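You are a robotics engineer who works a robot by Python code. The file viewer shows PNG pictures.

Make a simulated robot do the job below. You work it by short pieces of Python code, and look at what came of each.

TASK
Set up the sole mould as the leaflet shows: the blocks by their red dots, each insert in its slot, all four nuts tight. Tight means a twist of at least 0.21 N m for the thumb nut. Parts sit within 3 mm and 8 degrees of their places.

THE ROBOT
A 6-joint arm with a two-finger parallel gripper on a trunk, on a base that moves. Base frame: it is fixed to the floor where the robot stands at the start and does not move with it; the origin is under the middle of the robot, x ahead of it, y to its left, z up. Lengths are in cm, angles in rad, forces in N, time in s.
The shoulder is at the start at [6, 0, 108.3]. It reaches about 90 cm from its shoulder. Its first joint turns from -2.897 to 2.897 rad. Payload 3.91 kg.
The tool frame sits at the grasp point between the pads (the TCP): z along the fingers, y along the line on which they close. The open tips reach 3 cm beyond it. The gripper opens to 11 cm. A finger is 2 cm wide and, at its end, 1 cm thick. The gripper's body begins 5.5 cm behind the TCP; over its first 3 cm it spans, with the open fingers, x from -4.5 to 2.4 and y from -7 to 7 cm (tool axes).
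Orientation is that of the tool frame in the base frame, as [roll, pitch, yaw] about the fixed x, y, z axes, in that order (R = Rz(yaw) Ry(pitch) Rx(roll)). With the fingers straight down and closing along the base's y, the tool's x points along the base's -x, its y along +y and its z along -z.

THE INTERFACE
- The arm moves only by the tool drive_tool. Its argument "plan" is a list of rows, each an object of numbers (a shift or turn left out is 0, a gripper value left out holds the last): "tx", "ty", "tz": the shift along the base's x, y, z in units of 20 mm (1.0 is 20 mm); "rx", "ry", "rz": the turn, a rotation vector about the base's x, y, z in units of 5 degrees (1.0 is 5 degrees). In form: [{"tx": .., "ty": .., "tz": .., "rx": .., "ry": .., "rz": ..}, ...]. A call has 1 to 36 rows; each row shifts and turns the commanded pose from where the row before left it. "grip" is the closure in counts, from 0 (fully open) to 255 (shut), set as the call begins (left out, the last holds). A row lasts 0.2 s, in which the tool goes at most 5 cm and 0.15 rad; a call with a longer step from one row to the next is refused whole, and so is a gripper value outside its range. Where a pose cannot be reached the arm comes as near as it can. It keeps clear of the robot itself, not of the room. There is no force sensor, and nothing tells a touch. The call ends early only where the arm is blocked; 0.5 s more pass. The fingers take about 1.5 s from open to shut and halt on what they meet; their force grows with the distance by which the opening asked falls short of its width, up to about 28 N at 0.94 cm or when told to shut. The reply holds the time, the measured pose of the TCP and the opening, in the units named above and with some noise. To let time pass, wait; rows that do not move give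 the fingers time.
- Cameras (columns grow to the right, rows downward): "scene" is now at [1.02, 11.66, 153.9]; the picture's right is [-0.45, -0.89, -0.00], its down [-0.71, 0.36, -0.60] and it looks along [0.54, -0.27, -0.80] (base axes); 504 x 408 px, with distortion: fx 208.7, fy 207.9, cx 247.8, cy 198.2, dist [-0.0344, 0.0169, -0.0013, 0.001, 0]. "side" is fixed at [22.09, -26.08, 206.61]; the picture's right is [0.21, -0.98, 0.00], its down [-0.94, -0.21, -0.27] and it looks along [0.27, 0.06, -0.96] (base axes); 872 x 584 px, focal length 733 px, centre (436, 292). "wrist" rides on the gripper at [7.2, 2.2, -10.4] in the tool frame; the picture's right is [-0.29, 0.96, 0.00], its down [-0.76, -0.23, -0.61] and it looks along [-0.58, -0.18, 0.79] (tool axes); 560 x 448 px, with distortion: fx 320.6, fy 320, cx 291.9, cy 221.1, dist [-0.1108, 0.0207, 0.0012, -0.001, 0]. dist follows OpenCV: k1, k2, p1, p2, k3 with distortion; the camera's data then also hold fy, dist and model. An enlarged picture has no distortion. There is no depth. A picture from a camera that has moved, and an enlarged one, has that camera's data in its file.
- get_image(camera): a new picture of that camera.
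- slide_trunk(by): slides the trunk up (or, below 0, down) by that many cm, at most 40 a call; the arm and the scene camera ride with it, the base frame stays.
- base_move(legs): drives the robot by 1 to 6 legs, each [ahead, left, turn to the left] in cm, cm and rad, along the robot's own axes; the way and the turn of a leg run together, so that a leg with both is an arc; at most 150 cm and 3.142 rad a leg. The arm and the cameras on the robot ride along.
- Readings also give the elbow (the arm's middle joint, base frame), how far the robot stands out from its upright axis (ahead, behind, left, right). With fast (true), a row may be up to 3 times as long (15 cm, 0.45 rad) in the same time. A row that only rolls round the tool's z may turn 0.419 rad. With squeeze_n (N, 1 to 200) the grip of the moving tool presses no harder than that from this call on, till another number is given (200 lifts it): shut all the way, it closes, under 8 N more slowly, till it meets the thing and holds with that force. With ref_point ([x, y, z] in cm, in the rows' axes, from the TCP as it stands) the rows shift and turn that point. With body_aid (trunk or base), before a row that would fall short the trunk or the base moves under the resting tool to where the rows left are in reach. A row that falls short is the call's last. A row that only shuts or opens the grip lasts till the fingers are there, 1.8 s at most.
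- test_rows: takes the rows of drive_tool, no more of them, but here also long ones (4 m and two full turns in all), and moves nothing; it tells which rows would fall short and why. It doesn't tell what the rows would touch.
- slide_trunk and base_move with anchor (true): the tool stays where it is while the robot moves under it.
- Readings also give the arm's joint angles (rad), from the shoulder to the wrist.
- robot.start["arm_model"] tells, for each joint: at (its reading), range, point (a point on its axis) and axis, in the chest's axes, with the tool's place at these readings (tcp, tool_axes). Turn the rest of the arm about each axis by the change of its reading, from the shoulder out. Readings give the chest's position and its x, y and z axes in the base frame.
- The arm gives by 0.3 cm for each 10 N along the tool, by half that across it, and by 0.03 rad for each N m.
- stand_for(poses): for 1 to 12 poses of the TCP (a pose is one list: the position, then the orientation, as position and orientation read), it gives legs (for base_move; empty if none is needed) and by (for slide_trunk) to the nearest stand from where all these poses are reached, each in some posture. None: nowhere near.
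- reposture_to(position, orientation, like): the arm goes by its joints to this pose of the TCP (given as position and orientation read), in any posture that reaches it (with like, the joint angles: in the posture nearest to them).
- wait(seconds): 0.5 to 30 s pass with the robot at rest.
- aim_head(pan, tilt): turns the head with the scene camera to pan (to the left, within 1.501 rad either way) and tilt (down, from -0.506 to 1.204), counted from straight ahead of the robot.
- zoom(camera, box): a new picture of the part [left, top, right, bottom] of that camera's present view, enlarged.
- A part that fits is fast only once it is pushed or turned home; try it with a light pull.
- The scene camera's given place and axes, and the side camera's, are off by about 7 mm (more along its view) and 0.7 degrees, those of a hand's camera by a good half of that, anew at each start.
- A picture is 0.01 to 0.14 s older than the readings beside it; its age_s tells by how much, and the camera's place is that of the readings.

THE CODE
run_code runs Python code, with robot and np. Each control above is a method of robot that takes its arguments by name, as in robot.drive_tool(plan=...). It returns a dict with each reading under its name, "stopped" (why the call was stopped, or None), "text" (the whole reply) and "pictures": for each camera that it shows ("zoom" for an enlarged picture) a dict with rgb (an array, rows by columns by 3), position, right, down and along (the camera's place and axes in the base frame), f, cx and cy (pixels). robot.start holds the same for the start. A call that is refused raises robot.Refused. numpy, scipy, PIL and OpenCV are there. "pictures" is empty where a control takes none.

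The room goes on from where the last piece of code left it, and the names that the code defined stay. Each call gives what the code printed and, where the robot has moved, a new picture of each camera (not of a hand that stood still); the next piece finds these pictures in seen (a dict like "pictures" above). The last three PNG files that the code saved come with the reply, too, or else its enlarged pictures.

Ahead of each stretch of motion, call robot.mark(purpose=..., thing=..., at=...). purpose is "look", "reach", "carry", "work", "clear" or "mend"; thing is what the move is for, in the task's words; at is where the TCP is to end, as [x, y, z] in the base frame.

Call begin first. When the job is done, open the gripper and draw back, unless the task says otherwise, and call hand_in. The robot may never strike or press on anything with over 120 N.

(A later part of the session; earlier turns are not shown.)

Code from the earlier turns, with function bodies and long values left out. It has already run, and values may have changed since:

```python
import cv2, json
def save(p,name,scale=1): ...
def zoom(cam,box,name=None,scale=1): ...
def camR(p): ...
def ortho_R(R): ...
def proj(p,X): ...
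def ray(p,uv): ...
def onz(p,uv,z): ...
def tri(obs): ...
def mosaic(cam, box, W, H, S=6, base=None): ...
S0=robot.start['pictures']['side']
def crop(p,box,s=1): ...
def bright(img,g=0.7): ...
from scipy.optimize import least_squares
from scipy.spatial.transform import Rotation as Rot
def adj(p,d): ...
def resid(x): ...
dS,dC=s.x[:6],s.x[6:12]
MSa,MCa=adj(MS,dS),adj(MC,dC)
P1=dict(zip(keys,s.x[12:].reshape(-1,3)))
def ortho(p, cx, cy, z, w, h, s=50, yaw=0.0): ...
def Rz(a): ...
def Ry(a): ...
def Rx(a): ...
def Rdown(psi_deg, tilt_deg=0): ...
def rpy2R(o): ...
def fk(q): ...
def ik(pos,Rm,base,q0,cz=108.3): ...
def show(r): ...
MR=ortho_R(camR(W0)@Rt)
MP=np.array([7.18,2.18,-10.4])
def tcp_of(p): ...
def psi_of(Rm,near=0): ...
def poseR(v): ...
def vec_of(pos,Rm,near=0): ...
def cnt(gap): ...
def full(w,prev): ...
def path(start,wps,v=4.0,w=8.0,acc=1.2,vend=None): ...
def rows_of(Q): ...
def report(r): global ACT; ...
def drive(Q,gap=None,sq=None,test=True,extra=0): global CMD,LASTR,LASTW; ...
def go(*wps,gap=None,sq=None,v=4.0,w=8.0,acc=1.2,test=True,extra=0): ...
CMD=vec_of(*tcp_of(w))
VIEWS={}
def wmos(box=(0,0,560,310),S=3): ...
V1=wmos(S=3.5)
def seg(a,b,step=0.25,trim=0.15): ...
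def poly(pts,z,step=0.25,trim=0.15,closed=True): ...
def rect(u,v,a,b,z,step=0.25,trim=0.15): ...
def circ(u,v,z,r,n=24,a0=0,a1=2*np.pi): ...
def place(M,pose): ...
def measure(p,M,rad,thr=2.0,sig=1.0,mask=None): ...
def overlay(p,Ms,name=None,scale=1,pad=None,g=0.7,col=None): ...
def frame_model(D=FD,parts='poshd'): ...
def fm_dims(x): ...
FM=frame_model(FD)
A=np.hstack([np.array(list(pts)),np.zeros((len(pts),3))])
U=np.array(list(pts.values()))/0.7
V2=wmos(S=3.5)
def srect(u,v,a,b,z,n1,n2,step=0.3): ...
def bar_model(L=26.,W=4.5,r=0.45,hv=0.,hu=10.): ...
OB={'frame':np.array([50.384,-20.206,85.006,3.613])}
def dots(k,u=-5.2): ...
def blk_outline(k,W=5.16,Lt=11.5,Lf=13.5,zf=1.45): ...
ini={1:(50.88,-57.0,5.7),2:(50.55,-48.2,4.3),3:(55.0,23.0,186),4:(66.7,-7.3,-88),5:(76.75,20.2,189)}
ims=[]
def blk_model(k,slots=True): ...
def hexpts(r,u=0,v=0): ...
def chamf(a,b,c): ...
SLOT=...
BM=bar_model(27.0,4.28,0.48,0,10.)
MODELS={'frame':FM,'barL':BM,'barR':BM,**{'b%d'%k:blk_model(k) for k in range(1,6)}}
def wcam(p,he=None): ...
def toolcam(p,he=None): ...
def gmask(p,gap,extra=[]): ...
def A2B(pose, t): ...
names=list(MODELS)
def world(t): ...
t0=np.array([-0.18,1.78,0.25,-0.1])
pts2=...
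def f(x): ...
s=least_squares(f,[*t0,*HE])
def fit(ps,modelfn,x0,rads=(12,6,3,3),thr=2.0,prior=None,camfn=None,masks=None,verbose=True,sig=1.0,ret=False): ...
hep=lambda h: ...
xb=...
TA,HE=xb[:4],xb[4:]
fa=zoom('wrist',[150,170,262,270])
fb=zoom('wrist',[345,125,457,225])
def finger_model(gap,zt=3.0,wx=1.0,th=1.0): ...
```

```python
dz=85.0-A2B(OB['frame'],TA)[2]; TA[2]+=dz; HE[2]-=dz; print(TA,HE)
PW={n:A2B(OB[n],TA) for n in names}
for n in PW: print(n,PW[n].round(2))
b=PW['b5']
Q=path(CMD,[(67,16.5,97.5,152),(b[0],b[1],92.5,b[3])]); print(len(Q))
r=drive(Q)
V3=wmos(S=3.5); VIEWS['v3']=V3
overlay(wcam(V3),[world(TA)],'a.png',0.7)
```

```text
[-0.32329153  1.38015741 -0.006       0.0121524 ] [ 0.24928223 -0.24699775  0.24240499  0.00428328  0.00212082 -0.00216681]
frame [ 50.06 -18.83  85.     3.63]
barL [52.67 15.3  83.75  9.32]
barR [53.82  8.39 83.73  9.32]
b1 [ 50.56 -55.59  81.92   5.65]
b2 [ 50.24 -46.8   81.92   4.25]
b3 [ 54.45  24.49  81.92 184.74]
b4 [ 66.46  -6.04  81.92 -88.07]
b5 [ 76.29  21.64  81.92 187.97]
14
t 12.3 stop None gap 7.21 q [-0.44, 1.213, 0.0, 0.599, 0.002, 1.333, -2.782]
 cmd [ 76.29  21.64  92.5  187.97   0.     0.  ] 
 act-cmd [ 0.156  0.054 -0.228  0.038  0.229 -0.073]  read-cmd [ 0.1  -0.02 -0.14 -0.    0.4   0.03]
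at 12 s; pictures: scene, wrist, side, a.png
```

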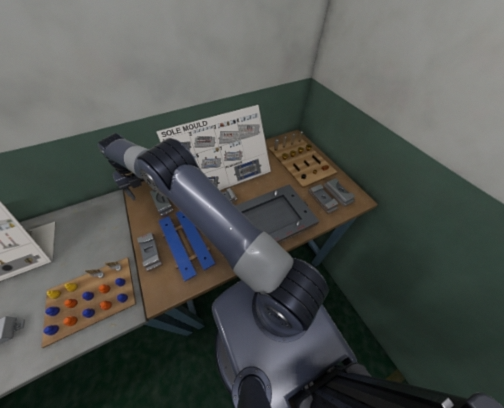

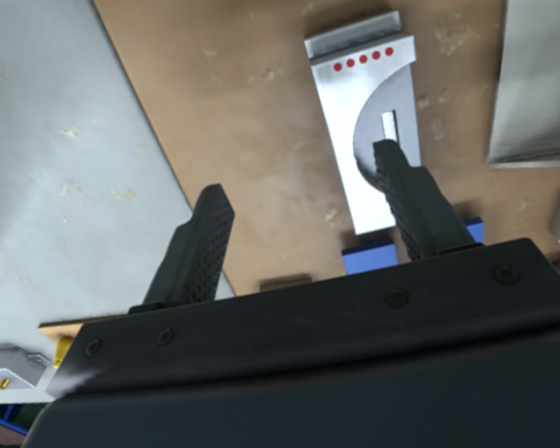

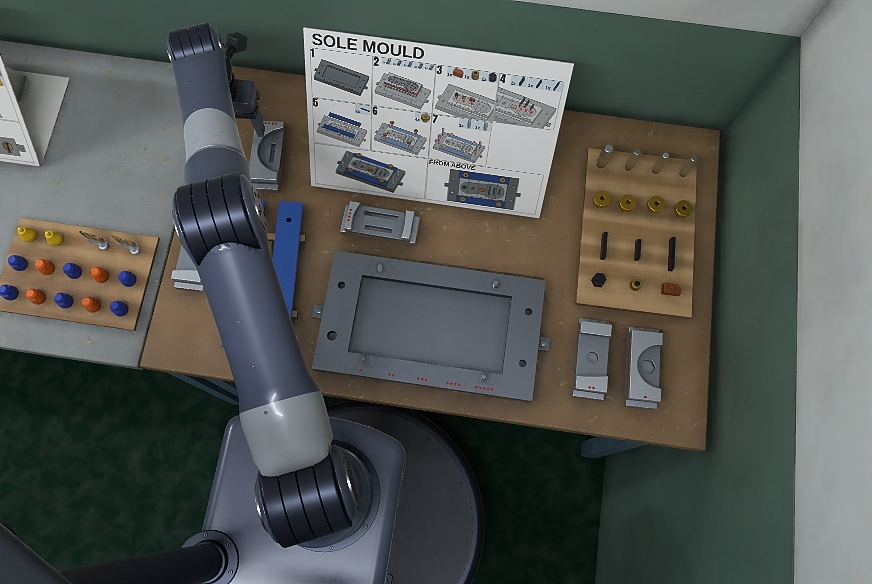

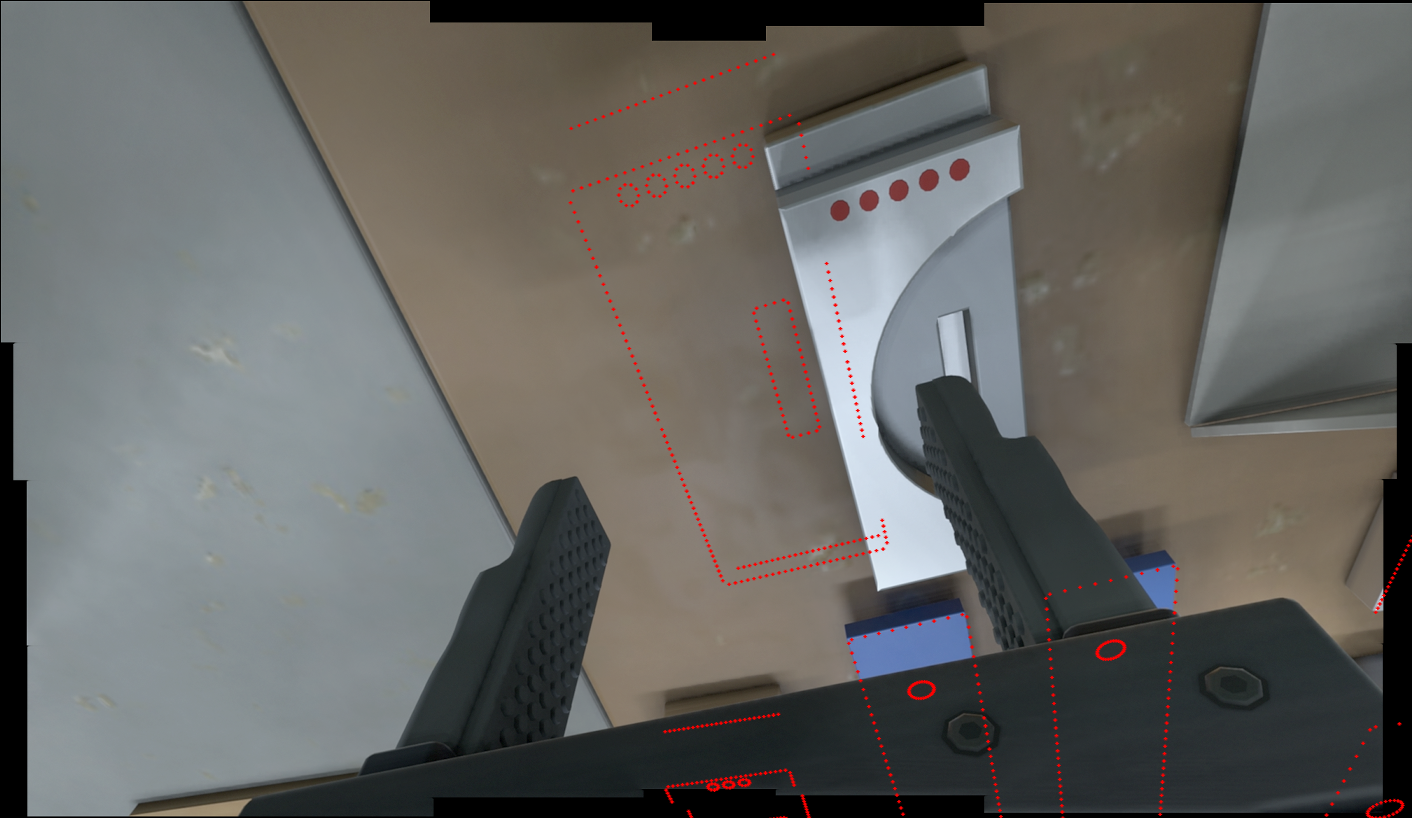

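```python
def pnp_init(p,pts,x0,zfix=None):
    A=np.hstack([np.array([a for a,b in pts],float),np.zeros((len(pts),3))]); U=np.array([b for a,b in pts],float)
    g=(lambda x:x) if zfix is None else (lambda x:[x[0],x[1],zfix,x[3]])
    s=least_squares(lambda x:(proj(p,place(A,g(x))[:,:3])-U).ravel(),x0); return np.array(g(s.x)),np.abs(s.fun).max()
x,e=pnp_init(wcam(V3),[((-5.37,0,3.4),np.array((898.5,190))/0.7),((5.8,-2.58,3.4),np.array((877,590))/0.7),((-5.8,-2.58,3.4),np.array((779,209))/0.7),((-5.8,2.58,3.4),np.array((1020,126))/0.7)],PW['b5']); print(x,e)
x5=fit(wcam(V3),lambda x:place(MODELS['b5'],x),x,rads=(8,4,3),masks=[gmask(V3,7.2)])
overlay(wcam(V3),[place(MODELS['b5'],x5)],'a.png',2,pad=60)
def sidediff(ref=S0):
    a=robot.get_image(camera='side')['pictures']['side']['rgb'].astype(float); b=ref['rgb'].astype(float)
    d=np.abs(cv2.GaussianBlur(a,(0,0),1)-cv2.GaussianBlur(b,(0,0),1)).max(-1)
    return np.clip(d*5,0,255).astype(np.uint8)
save(sidediff(),'b.png')
zs5=zoom('side',[205,105,325,205],'c.png')
```

```text
[ 75.31070035  16.98752775  81.86674749 188.90162295] 1.2898046571758641
  fit [ 75.28   16.948  81.755 189.178] n [182] med 0.64
at 12 s; pictures: a.png, b.png, c.png
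```

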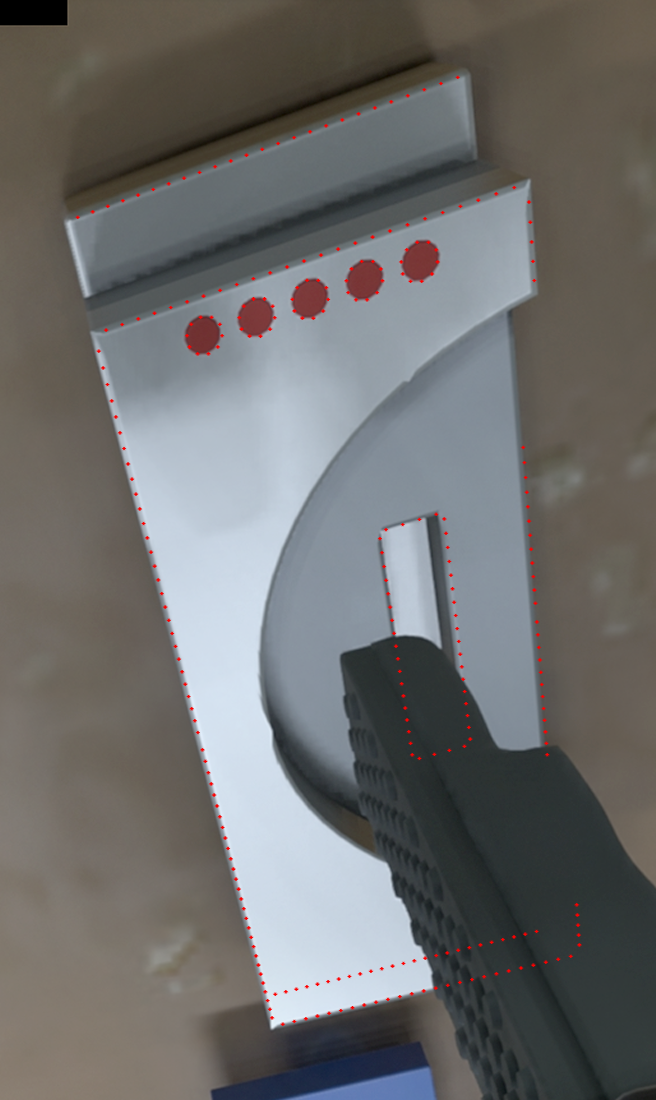

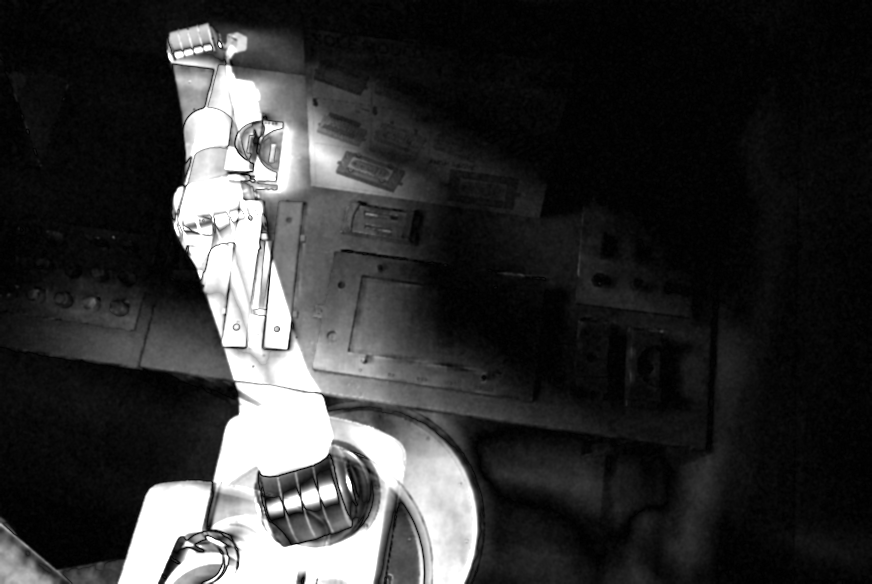

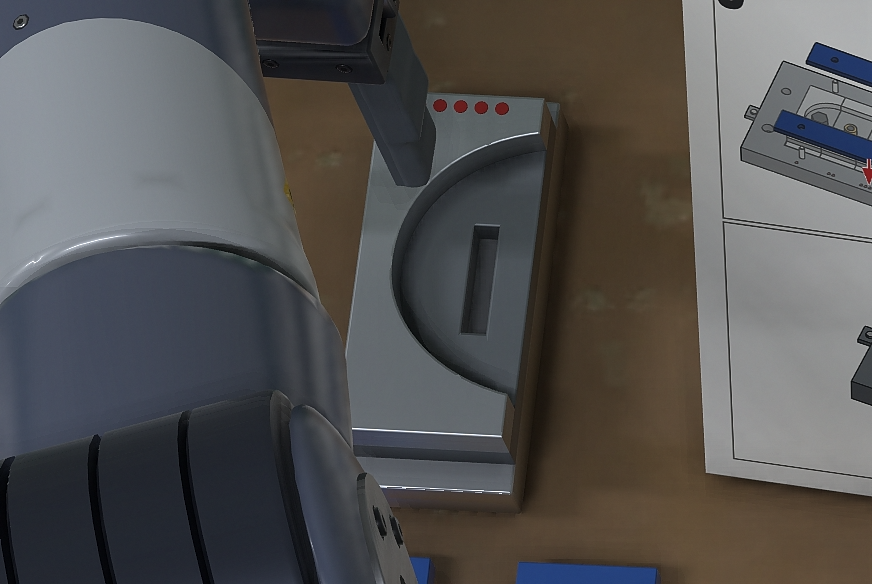

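```python
def sidecam(p,t=None):
    t=TA if t is None else t
    q=adj(p,dS); c=OB['frame'][:3]; Rm=Rz(np.radians(t[3]))
    q['position']=c+Rm@(q['position']-c)+t[:3]
    for k in('right','down','along'): q[k]=Rm@q[k]
    return q
za=adj(zs5,dS)
b5new=fit(za,lambda x:place(MODELS['b5'],[x[0],x[1],81.93,x[2]]),[75.3+0.32,16.97-1.38,189],rads=(12,6,3,3))
OB['b5old']=OB['b5'].copy(); OB['b5']=np.array([b5new[0],b5new[1],81.93,b5new[2]]); print(A2B(OB['b5'],TA))
def world_i(x,i):
    d=dict(OB)
    if i<2: d['b5']=OB['b5old']
    return np.vstack([place(MODELS[n],A2B(d[n],[x[0],x[1],TA[2],x[2]])) for n in names])
xb=fit([V1,V2,V3],world_i,[TA[0],TA[1],TA[3],*HE],rads=(6,4,3),camfn=lambda p,x:wcam(p,x[3:]),prior=lambda x:hep(x[3:]),masks=[gmask(v,7.2) for v in (V1,V2,V3)])
print(xb)
TA=np.array([xb[0],xb[1],TA[2],xb[2]]); HE=xb[3:]
PW={n:A2B(OB[n],TA) for n in names}
for n in PW: print(n,PW[n].round(2))
for v,n in ((V1,'frame'),(V2,'barR'),(V2,'barL'),(V3,'b5')):
    fit(wcam(v),lambda x:place(MODELS[n],x),PW[n],rads=(6,3,3),masks=[gmask(v,7.2)])
overlay(toolcam(fa),[finger_model(7.21)],'a.png',1.3,g=0.55); overlay(toolcam(fb),[finger_model(7.21)],'b.png',1.3,g=0.55)
```

```text
fit [ 75.734  15.824 188.872] n [247] med 0.23
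[ 75.403419    17.20907869  81.924      188.88365706]
  fit [-0.313  1.371  0.137  0.279 -0.249  0.256  0.005  0.001 -0.004] n [415, 605, 81] med 0.46
[-0.31345363  1.37077294  0.13725221  0.27852846 -0.24852305  0.25596751  0.00531225  0.00062146 -0.00423466]
frame [ 50.07 -18.84  85.     3.75]
barL [52.61 15.29 83.75  9.45]
barR [53.77  8.39 83.73  9.45]
b1 [ 50.65 -55.6   81.92   5.78]
b2 [ 50.32 -46.8   81.92   4.37]
b3 [ 54.36  24.49  81.92 184.87]
b4 [ 66.44  -6.01  81.92 -87.94]
b5 [ 75.33  17.25  81.92 189.01]
  fit [ 50.072 -18.836  84.991   3.748] n [341] med 0.26
  fit [53.8    8.344 83.868  9.467] n [175] med 0.21
  fit [52.649 15.25  83.843  9.428] n [95] med 0.14
  fit [ 75.227  17.201  81.75  189.138] n [82] med 0.38
at 12 s; pictures: a.png, b.png
```

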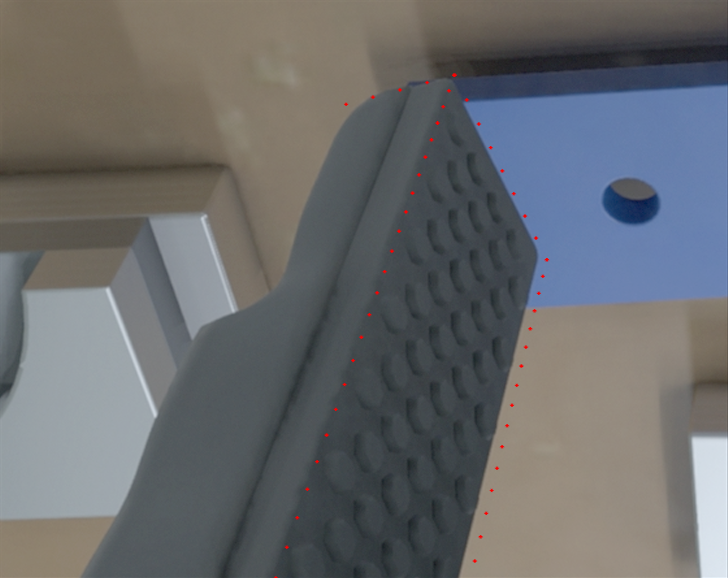

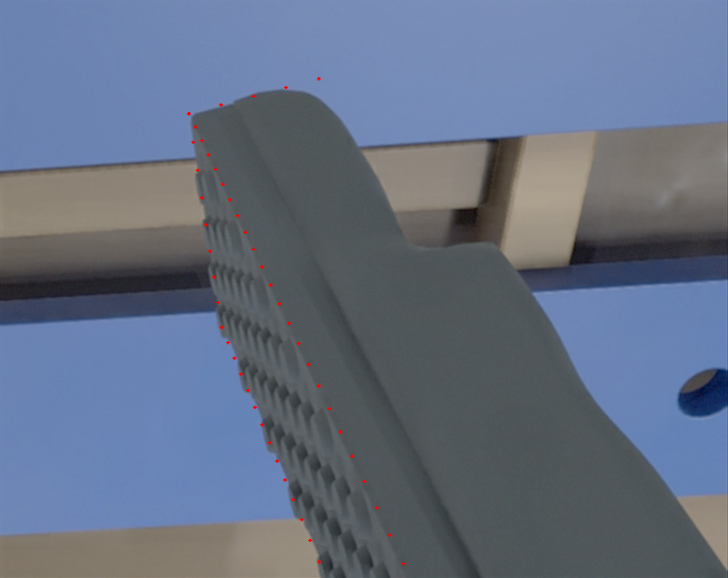

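```python
CAL=[]  # (picture, A-frame samples, found points, normals)
def worldA(d,ns): return np.vstack([place(MODELS[n],d[n]) for n in ns])
def AtoB(M,t):
    c=OB['frame'][:3]; return (M[:,:3]-c)@Rz(np.radians(t[3])).T+c+t[:3]
def add_cal(p,MA,gap,init=np.zeros(6),rads=(12,6,3),extra=[]):
    MB=np.hstack([AtoB(MA,TA),MA[:,3:]]); mk=gmask(p,gap,extra); pc=wcam(p); p['_f']=pc['_f']=p['rgb'].astype(np.float32)
    d=fit(pc,lambda x:MB,init,rads=rads,camfn=lambda q,x:adj(q,x),masks=[mk],prior=lambda x:np.concatenate([x[:3]/1,x[3:]/0.02]))
    pa=adj(pc,d); pt,n,ok=measure(pa,MB,3,mask=mk); ok&=np.abs(((proj(pa,MB[:,:3])-pt)*n).sum(1))<2
    lite={k:v for k,v in p.items() if k not in('rgb','_f')}
    CAL.append((lite,MA[ok],pt[ok],n[ok])); return pa,MB
dold=dict(OB); dold['b5']=OB['b5old']
add_cal(V1,worldA(dold,names),7.2); add_cal(V2,worldA(dold,names),7.2)
pa,MB=add_cal(V3,worldA(OB,['b5','barL','barR']),7.2,np.array([0,0.3,0,0,0,0]))
overlay(pa,[MB],'a.png',0.7)
def solve_cal(tilt=False):
    global TA,HE,PW
    def f(x):
        t=np.array([x[0],x[1],TA[2],x[2]])
        r=np.concatenate([((proj(wcam(p,x[3:9]),AtoB(M,t))-pt)*n).sum(1)*np.sqrt(100/max(len(M),100)) for p,M,pt,n in CAL])
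        return np.concatenate([r,hep(x[3:9])*0.5])
    s=least_squares(f,[TA[0],TA[1],TA[3],*HE],x_scale='jac')
    TA=np.array([s.x[0],s.x[1],TA[2],s.x[2]]); HE=s.x[3:9]; PW={n:A2B(OB[n],TA) for n in OB}
    print('TA',TA.round(3),'HE',HE.round(4),'rms',[np.sqrt(np.mean(((proj(wcam(p),AtoB(M,TA))-pt)*n).sum(1)**2)).round(2) for p,M,pt,n in CAL])
solve_cal()
for v,n in ((V1,'frame'),(V2,'barR'),(V2,'barL'),(V3,'b5')):
    print(n,PW[n].round(3)); fit(wcam(v),lambda x:place(MODELS[n],x),PW[n],rads=(12,6,3,3),masks=[gmask(v,7.2)])
overlay(toolcam(fa),[finger_model(7.21)],'b.png',1.3,g=0.55); overlay(toolcam(fb),[finger_model(7.21)],'c.png',1.3,g=0.55)
```

```text
fit [-0.059  0.033 -0.009 -0.001 -0.002 -0.   ] n [405] med 0.25
  fit [ 0.009 -0.119 -0.194  0.006  0.001 -0.   ] n [614] med 0.28
  fit [ 0.021  0.931  0.117 -0.038 -0.003 -0.003] n [201] med 0.53
TA [-0.413  1.302 -0.006 -0.164] HE [ 0.4135 -0.2749  0.2381  0.0033  0.0002  0.0007] rms [np.float64(0.91), np.float64(1.5), np.float64(2.58)]
frame [ 49.971 -18.904  85.      3.449]
  fit [ 49.969 -18.898  85.011   3.452] n [342] med 0.35
barR [53.815  8.303 83.729  9.146]
  fit [53.86   8.245 83.904  9.141] n [175] med 0.25
barL [52.687 15.211 83.748  9.144]
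  fit [52.745 15.151 83.884  9.07 ] n [95] med 0.19
b5 [ 75.424  17.053  81.924 188.708]
  fit [ 75.398  17.001  81.788 189.016] n [183] med 0.69
at 12 s; pictures: a.png, b.png, c.png
```

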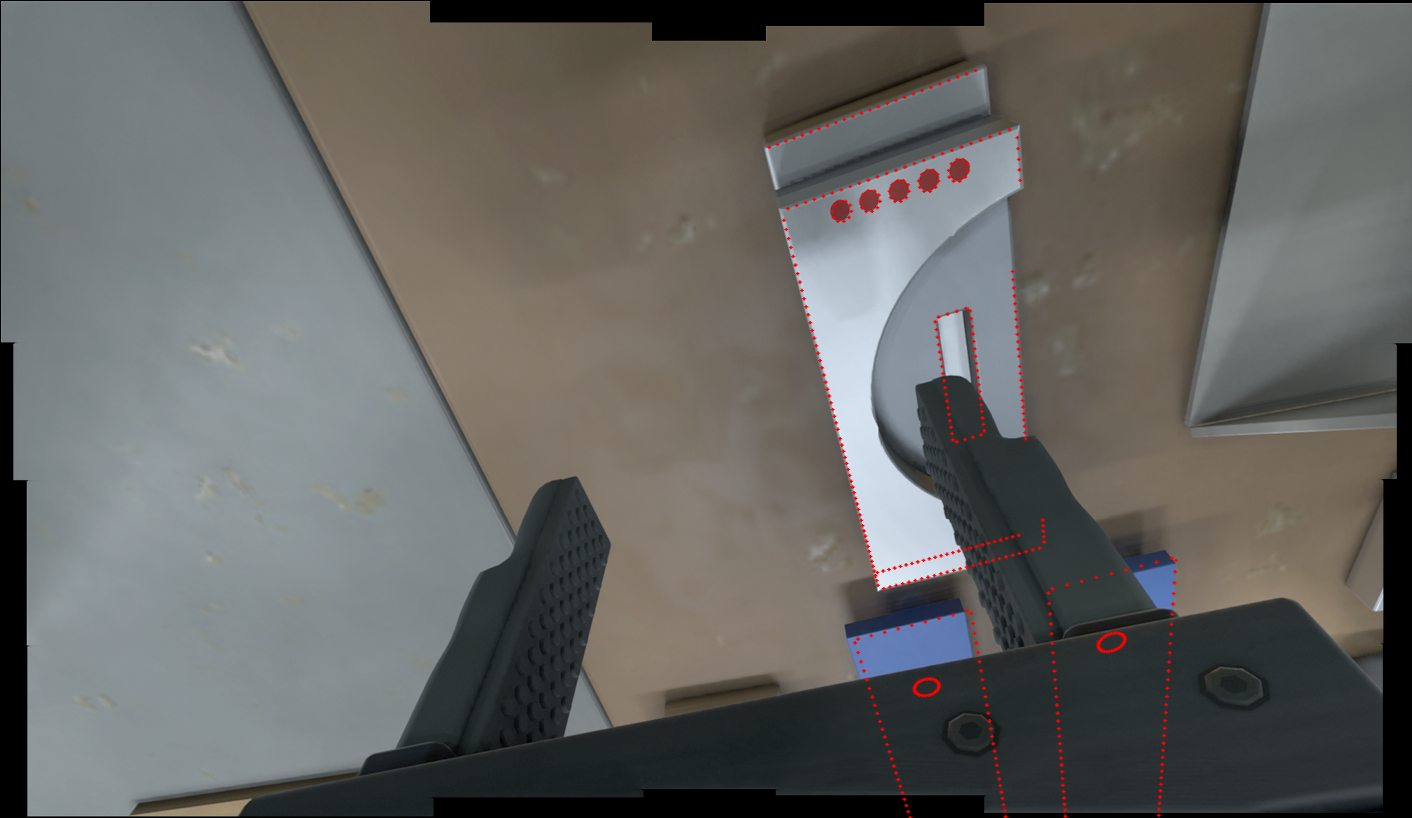

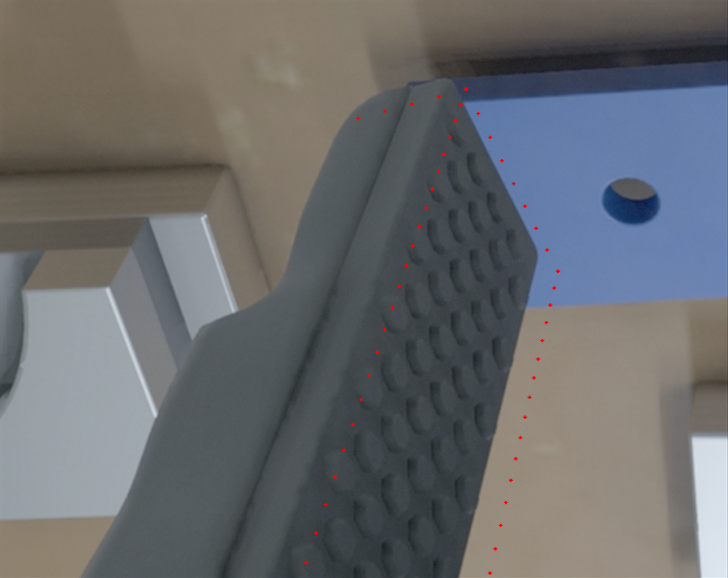

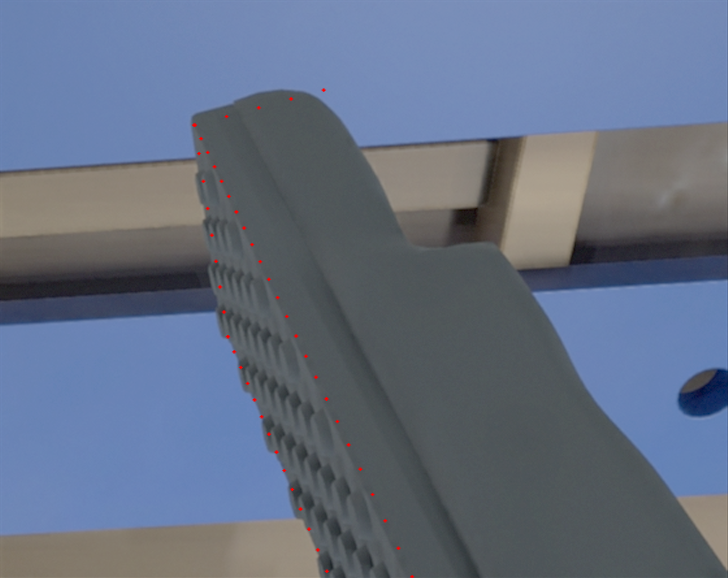

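```python
HE=np.array([0.28,-0.25,0.25,0.0045,0.001,-0.003])
b=fit(wcam(V3),lambda x:place(MODELS['b5'],x),[75.3,16.95,81.78,189.1],rads=(12,6,3,3),masks=[gmask(V3,7.2)])
PW['b5']=b
OFF=lambda: ACT-CMD
o=OFF(); tg=np.array([b[0],b[1],b[2]+4.7,b[3],0,0])-o*np.array([1,1,1,1,0,0])
robot.mark(purpose='reach',thing='block with five red dots',at=tg[:3].round(1).tolist())
r=go((tg[0]+0.1,tg[1]+0.3,90.3,tg[3]),tg,v=2.5,acc=0.8)
V4=wmos((200,0,480,280),S=3.5)
b=fit(wcam(V4),lambda x:place(MODELS['b5'],x),b,rads=(12,6,3,3),masks=[gmask(V4,7.2)])
print('act',ACT.round(3))
overlay(wcam(V4),[place(MODELS['b5'],b)],'a.png',0.9)
```

```text
fit [ 75.294  16.949  81.763 189.232] n [182] med 0.66
t 13.9 stop None gap 7.21 q [-0.384, 1.187, 0.0, 0.817, -0.01, 1.138, -2.854]
 cmd [ 75.14  16.89  86.69 189.19   0.     0.  ] 
 act-cmd [ 0.259  0.076  0.884  0.044 -0.271  0.539]  read-cmd [ 0.18 -0.02  0.82  0.09 -0.17  0.61]
  fit [ 75.18   17.084  81.775 187.195] n [68] med 1.37
act [ 75.398  16.97   87.576 189.238  -0.271   0.539]
at 14 s; pictures: scene, wrist, side, a.png
```

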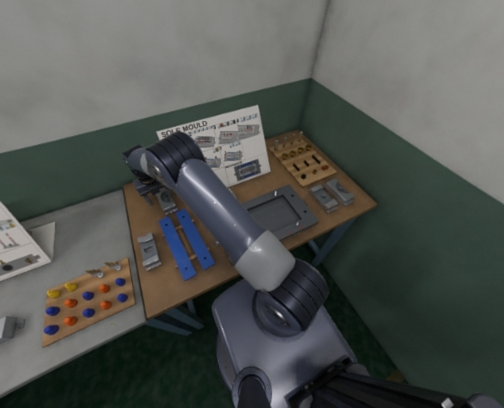

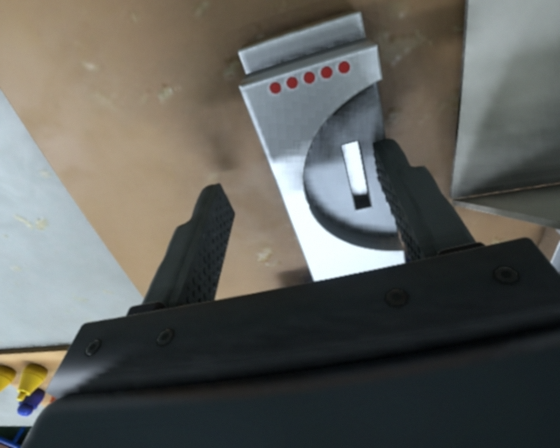

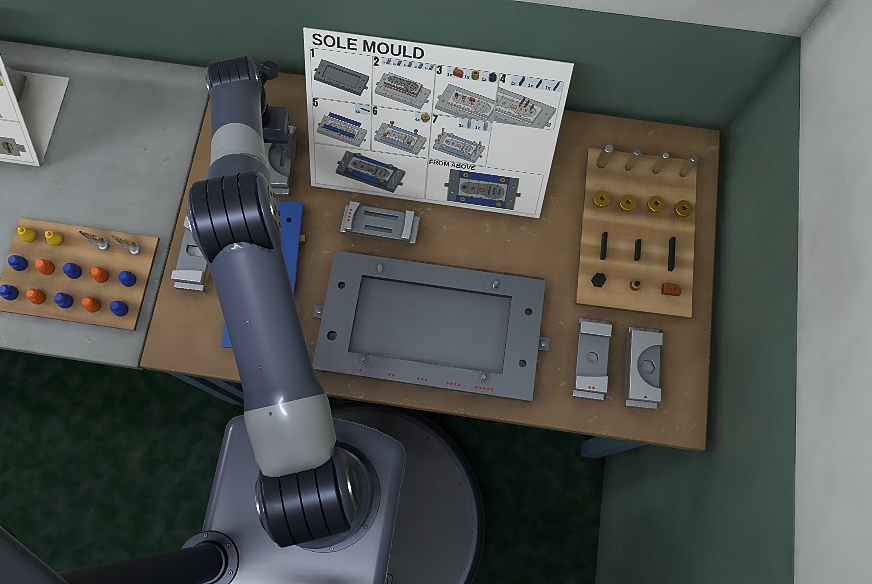

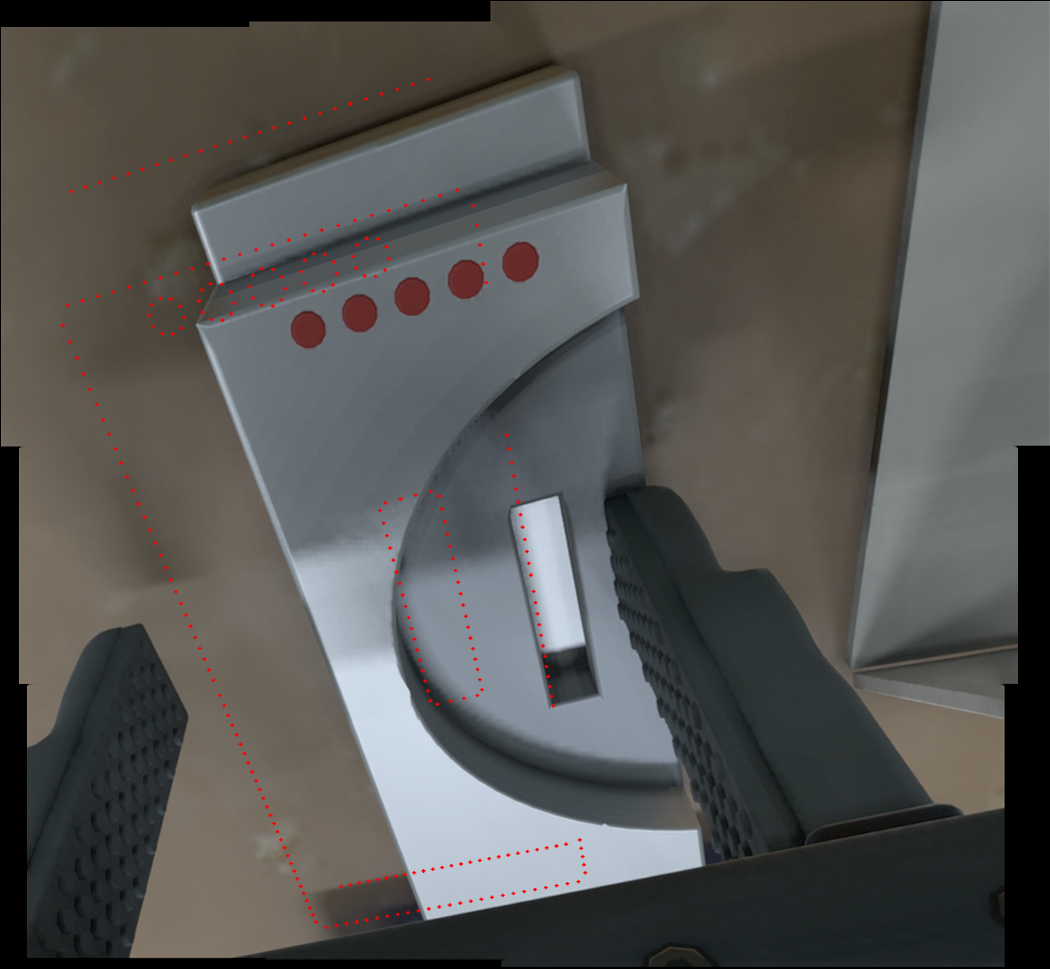

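```python
CAL.pop(); TA=np.array([-0.32,1.38,TA[2],0.03])
PW.update({n:A2B(OB[n],TA) for n in names if n!='b5'})
x,e=pnp_init(wcam(V4),[((-5.37,0,3.4),np.array((412,296))/0.9),((-6.79,-2.58,1.38),np.array((192,210))/0.9),((-5.8,-2.58,3.4),np.array((197,325))/0.9),((-5.8,2.58,3.4),np.array((627,184))/0.9),((1.9,1.45,2.4),np.array((602,696))/0.9)],PW['b5']); print(x,e)
b=fit(wcam(V4),lambda x:place(MODELS['b5'],x),[*x,0,0],rads=(12,6,3,3),masks=[gmask(V4,7.2)])
overlay(wcam(V4),[place(MODELS['b5'],b)],'a.png',0.9)
zs5=zoom('side',[215,90,345,205],'b.png'); print(zs5['age_s'],robot.get_image(camera='wrist')['pictures']['wrist']['age_s'])
fit(sidecam(zs5),lambda x:place(MODELS['b5'],[x[0],x[1],81.93,x[2]]),[b[0],b[1],b[3]],rads=(12,6,3,3))
```

```text
[ 74.93433579  15.14736935  82.00143129 189.25931109] 2.2949105749957823
  fit [ 74.923  15.088  81.858 189.448   0.63    1.384] n [184] med 0.55
0.12 0.107
  fit [ 74.964  15.129 189.018] n [156] med 0.77
at 14 s; pictures: a.png, b.png
```

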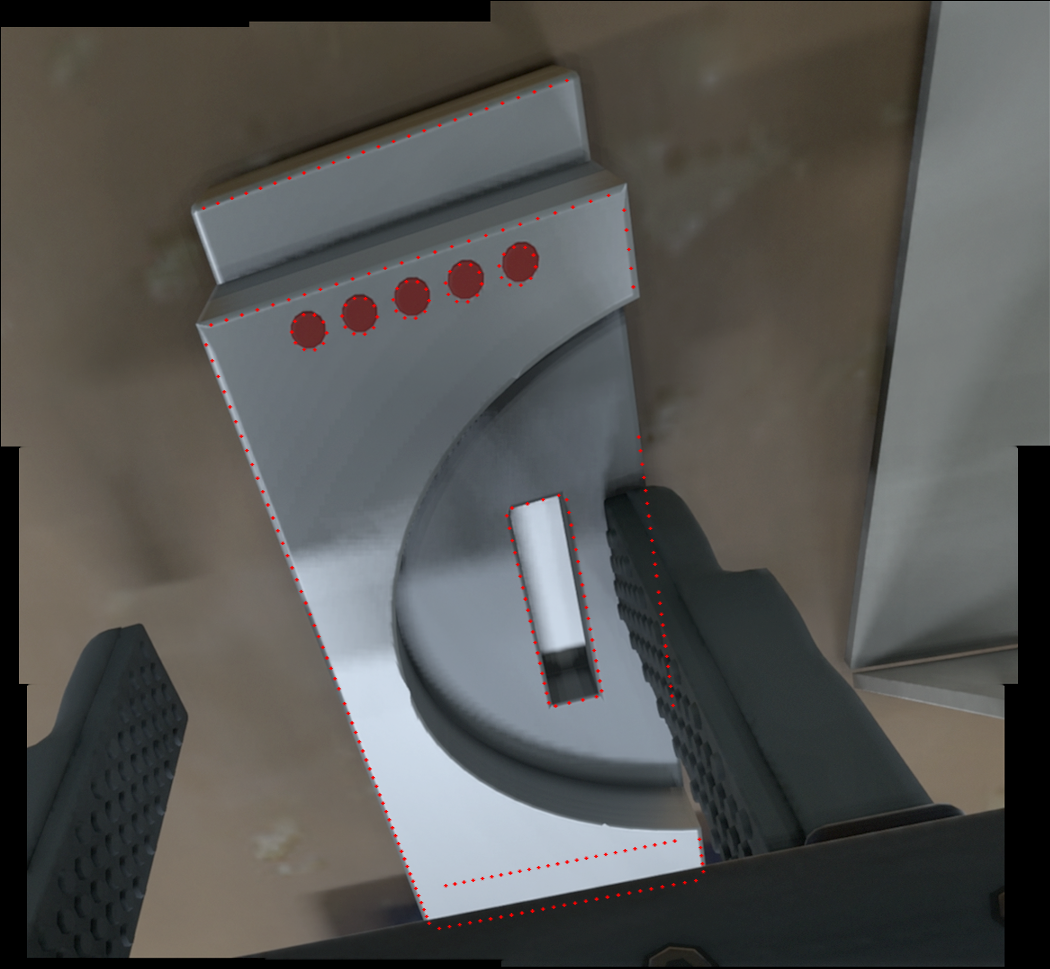

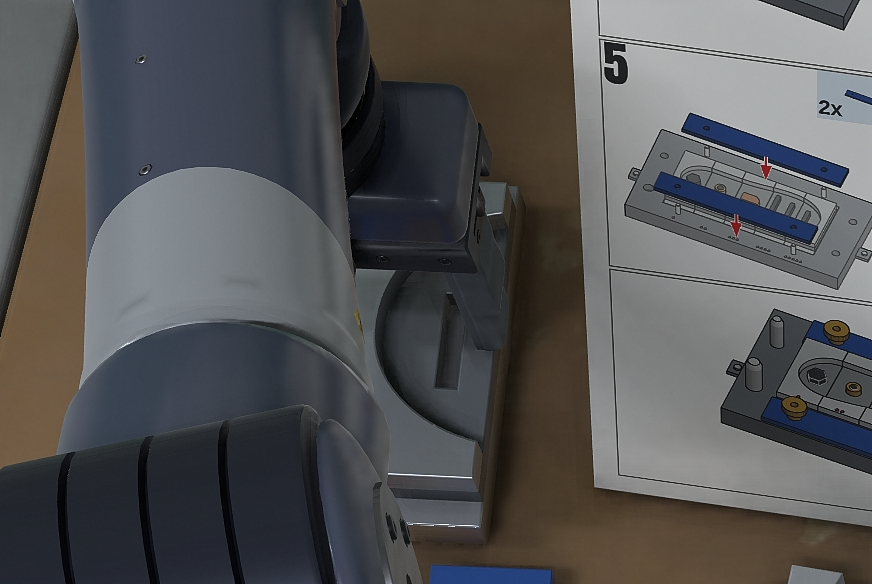

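```python
wc=wcam(V4); X=onz(wc,np.array((606,497))/0.9,81.93+2.4); print('tip ray on floor, tool frame',(wc['Rt'].T@(X-wc['tcp'])).round(2))
robot.mark(purpose='mend',thing='block with five red dots',at=[74.7,16.6,86.7])
r=go((CMD[0]-0.15,CMD[1],88.9),v=2.0,acc=0.8)
V5=wmos((220,0,460,280),S=3.5)
b=fit(wcam(V5),lambda x:place(MODELS['b5'],x),[74.95,15.13,81.9,189.1],rads=(20,12,6,3,3),masks=[gmask(V5,7.2)])
overlay(wcam(V5),[place(MODELS['b5'],b)],'a.png',0.9)
zs5=zoom('side',[215,90,345,205]); print(zs5['age_s'],V5.get('age_s'))
fit(sidecam(zs5),lambda x:place(MODELS['b5'],[x[0],x[1],81.93,x[2]]),[b[0],b[1],b[3]],rads=(12,6,3,3))
```

```text
tip ray on floor, tool frame [0.87 3.7  3.29]
t 15.1 stop None gap 7.21 q [-0.38, 1.154, 0.0, 0.836, 0.0, 1.15, -2.862]
 cmd [ 74.99  16.89  88.9  189.19   0.     0.  ] 
 act-cmd [ 0.089  0.065 -0.071  0.028 -0.066  0.074]  read-cmd [ 0.21 -0.09 -0.25 -0.03 -0.   -0.03]
  fit [ 74.909  15.251  81.798 189.212] n [161] med 0.29
0.117 None
  fit [ 74.958  15.126 188.908] n [171] med 0.72
at 15 s; pictures: scene, wrist, side, a.png
```

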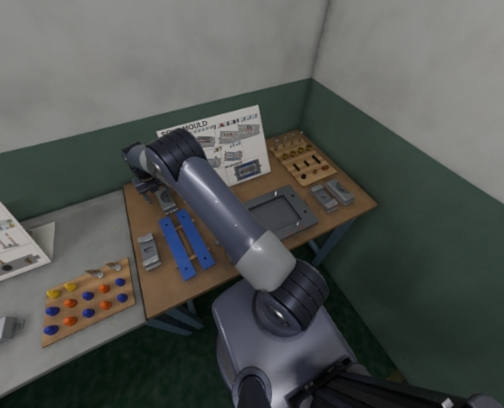

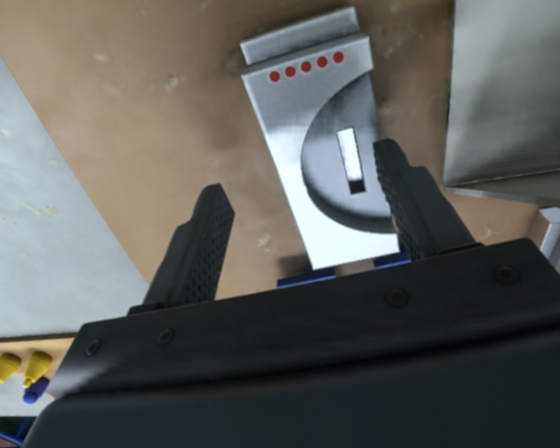

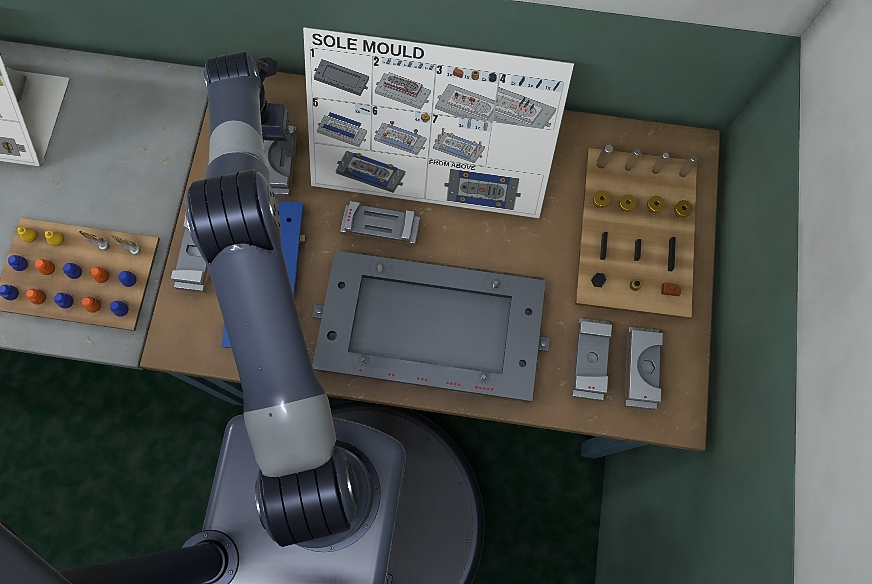

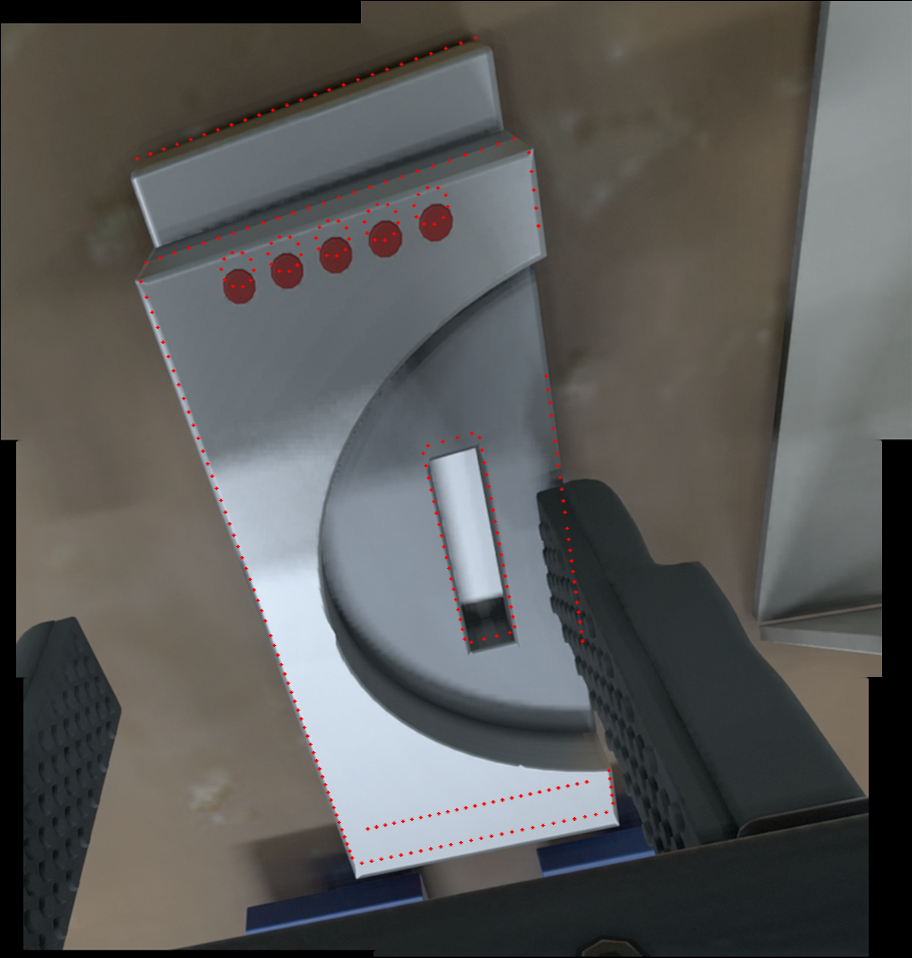

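```python
def red_blobs(p,minA=30):
    im=p['rgb'].astype(np.float32); R_,G,B_=im[...,0],im[...,1],im[...,2]
    m=((R_>1.75*G)&(R_>1.65*B_)&(R_>35)&(np.abs(G-B_)<0.35*G+6)).astype(np.uint8)
    n,l,st,c=cv2.connectedComponentsWithStats(m)
    return np.array([c[i] for i in range(1,n) if st[i,4]>=minA and st[i,4]>0.55*st[i,2]*st[i,3]]).reshape(-1,2)
def dot_centres(k,u=-5.37): return np.array([[u,(j-(k-1)/2)*0.65,3.4,0,0,0] for j in range(k)])
def blk_init(p,k,pose,maxd=150):
    c=red_blobs(p); D=place(dot_centres(k),pose)[:,:3]; uv=proj(p,D)
    best=None
    for cc in c:
        sh=cc-uv[0]
        if np.linalg.norm(sh)>maxd: continue
        e=np.linalg.norm((uv+sh)[:,None]-c[None],axis=2); sc=e.min(1).mean()+0.02*np.linalg.norm(sh)
        if best is None or sc<best[0]: best=(sc,e.argmin(1))
    if best is None: print('no dots'); return np.array(pose,float)
    U=c[best[1]]; pose=np.array(pose,float)
    def f(x): return np.concatenate([(proj(p,place(dot_centres(k),x)[:,:3])-U).ravel(),(x-pose)/np.array([3,3,0.05,1.0,0.1,0.1][:len(pose)])])
    return least_squares(f,pose).x
def fit_blk(p,k,pose,gap,name='a.png',dof=4,cam=wcam,rads=(10,6,3,3)):
    pc=cam(p); x=blk_init(pc,k,pose)
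    if dof==6 and len(x)==4: x=np.array([*x,0,0])
    x=fit(pc,lambda x:place(MODELS['b%d'%k],x),x,rads=rads,masks=[gmask(p,gap)])
    if name: overlay(pc,[place(MODELS['b%d'%k],x)],name,1.0,pad=50)
    return x
b=fit_blk(V5,5,[74.95,15.13,81.9,189.1],7.2)
b6=fit_blk(V5,5,b,7.2,None,6)
w=robot.get_image(camera='wrist')['pictures']['wrist']; print(vec_of(*tcp_of(w),189).round(3),vec_of(*tcp_of(V5),189).round(3),vec_of(*tcp_of(V4),189).round(3),ACT.round(3),w['age_s'])
```

```text
fit [ 74.71   15.213  81.866 189.339] n [207] med 0.66
  fit [ 74.714  15.295  82.02  189.635  -0.237  -1.857] n [202] med 0.78
[ 75.077  16.96   88.829 189.222  -0.066   0.074] [ 75.077  16.96   88.829 189.222  -0.066   0.074] [ 75.398  16.97   87.576 189.238  -0.271   0.539] [ 75.077  16.96   88.829 189.222  -0.066   0.074] 0.138
at 15 s; pictures: a.png
```

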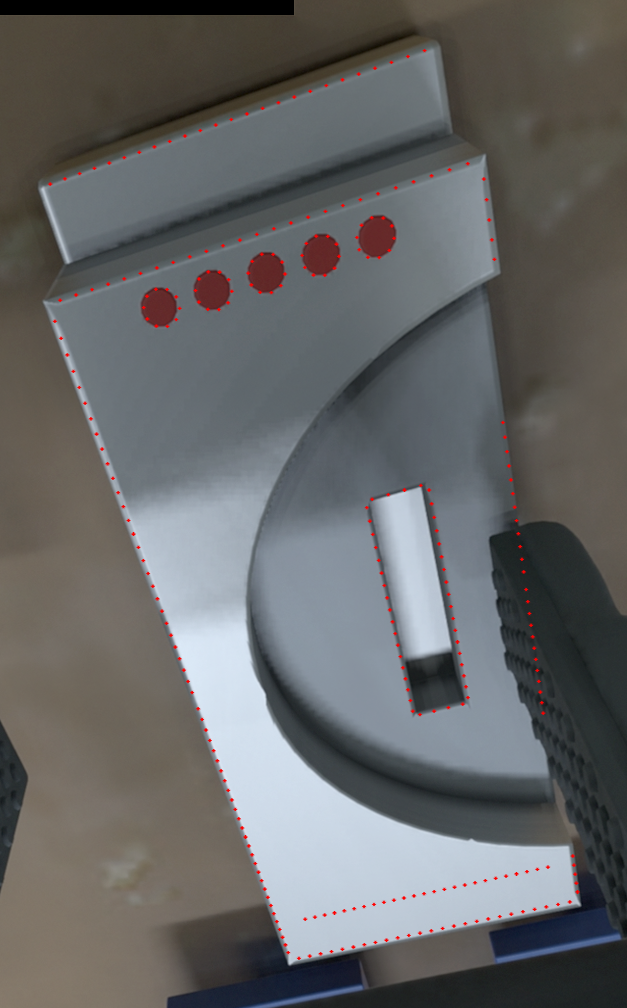

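```python
def tip_pts(he):
    a=toolcam(fa,he); b=toolcam(fb,he)
    def at(p,uv,z):
        d=ray(p,np.array(uv)/2); return p['position']+d*(z-p['position'][2])/d[2]
    return np.array([at(a,(697,121),3.0),at(a,(829,390),3.0),at(b,(294,177),3.0)])
for he in (HE,np.array([0.41,-0.27,-0.02,0.0045,0.001,-0.003])): print(tip_pts(he).round(3))
HE=np.array([0.41,-0.25,-0.02,0.0045,0.001,-0.003])
T=tip_pts(HE); HE[0]-=(T[0,0]+T[1,0])/2; HE[1]-=(T[0,1]+T[2,1])/2; print(HE,tip_pts(HE).round(3))
TA[2]=0.26
def solve_TA():
    global TA,PW
    def f(x): return np.concatenate([((proj(wcam(p),AtoB(M,x))-pt)*n).sum(1) for p,M,pt,n in CAL])
    s=least_squares(f,TA); TA=s.x; print('TA',TA.round(3),np.sqrt(np.mean(s.fun**2)))
solve_TA(); PW.update({n:A2B(OB[n],TA) for n in names if n!='b5'})
for v,n in ((V1,'frame'),(V2,'barR'),(V2,'barL')):
    print(n,PW[n].round(3)); fit(wcam(v),lambda x:place(MODELS[n],x),PW[n],rads=(12,6,3,3),masks=[gmask(v,7.2)])
b=fit_blk(V5,5,[74.8,15.2,82.15,189.3],7.2,None); fit_blk(V4,5,[74.8,15.2,82.15,189.3],7.2,None)
fit(sidecam(zs5),lambda x:place(MODELS['b5'],[x[0],x[1],81.93+TA[2],x[2]]),[b[0],b[1],b[3]],rads=(12,6,3,3))
```

```text
[[ 0.981 -3.626  3.   ]
 [-0.908 -3.645  3.   ]
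 [ 0.98   3.624  3.   ]]
[[ 0.978 -3.76   3.   ]
 [-0.95  -3.78   3.   ]
 [ 0.977  3.639  3.   ]]
[ 0.39568125 -0.20950893 -0.02        0.0045      0.001      -0.003     ] [[ 0.964 -3.7    3.   ]
 [-0.964 -3.719  3.   ]
 [ 0.962  3.7    3.   ]]
TA [-0.433  1.297  0.266 -0.076] 2.0809600098534617
frame [ 49.951 -18.909  85.272   3.537]
  fit [ 49.936 -18.842  85.262   3.673] n [341] med 0.32
barR [53.753  8.304 84.002  9.234]
  fit [53.8    8.211 84.145  9.381] n [175] med 0.22
barL [52.615 15.21  84.02   9.232]
  fit [52.658 15.117 84.118  9.33 ] n [97] med 0.17
  fit [ 74.83   15.192  82.135 189.344] n [205] med 0.66
  fit [ 75.011  15.12   82.138 189.385] n [174] med 0.62
  fit [ 74.91   14.999 188.822] n [174] med 0.76
at 15 s; pictures: none, as the robot has not moved
```

```python
def uvw(pose,u=0,v=0,w=0): return np.array(pose[:3])+Rz(np.radians(pose[3]))@np.array([u,v,w])
p=uvw(b,0,-1.4,4.75); o=OFF(); tg=np.array([*(p-o[:3]),b[3]-o[3],0,0]); print(tg)
r=go((tg[0]+0.05,tg[1]+0.05,88.5),tg,gap=9.7,v=0.6,acc=0.3)
V6=wmos((220,0,460,280),S=3)
b=fit_blk(V6,5,b,9.7)
def in_tool(pose,p):
    pos,Rm=tcp_of(p); return (Rm.T@(np.array(pose[:3])-pos)).round(3), round(pose[3]-psi_of(Rm,pose[3]),3)
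print('block in tool',in_tool(b,V6))
```

```text
[ 74.51370913  16.50804101  86.95600837 189.31673624   0.           0.        ]
t 16.6 stop None gap 9.69 q [-0.38, 1.171, 0.0, 0.869, 0.0, 1.103, -2.862]
 cmd [ 74.51  16.51  86.96 189.32   0.     0.  ] 
 act-cmd [ 0.109  0.056 -0.11  -0.125  0.079  0.103]  read-cmd [ 0.21 -0.13 -0.19 -0.15  0.06 -0.03]
  fit [ 74.904  15.131  81.968 189.207] n [179] med 0.55
block in tool (array([0.055, 1.451, 4.881]), np.float64(0.015))
at 17 s; pictures: scene, wrist, side, a.png
```

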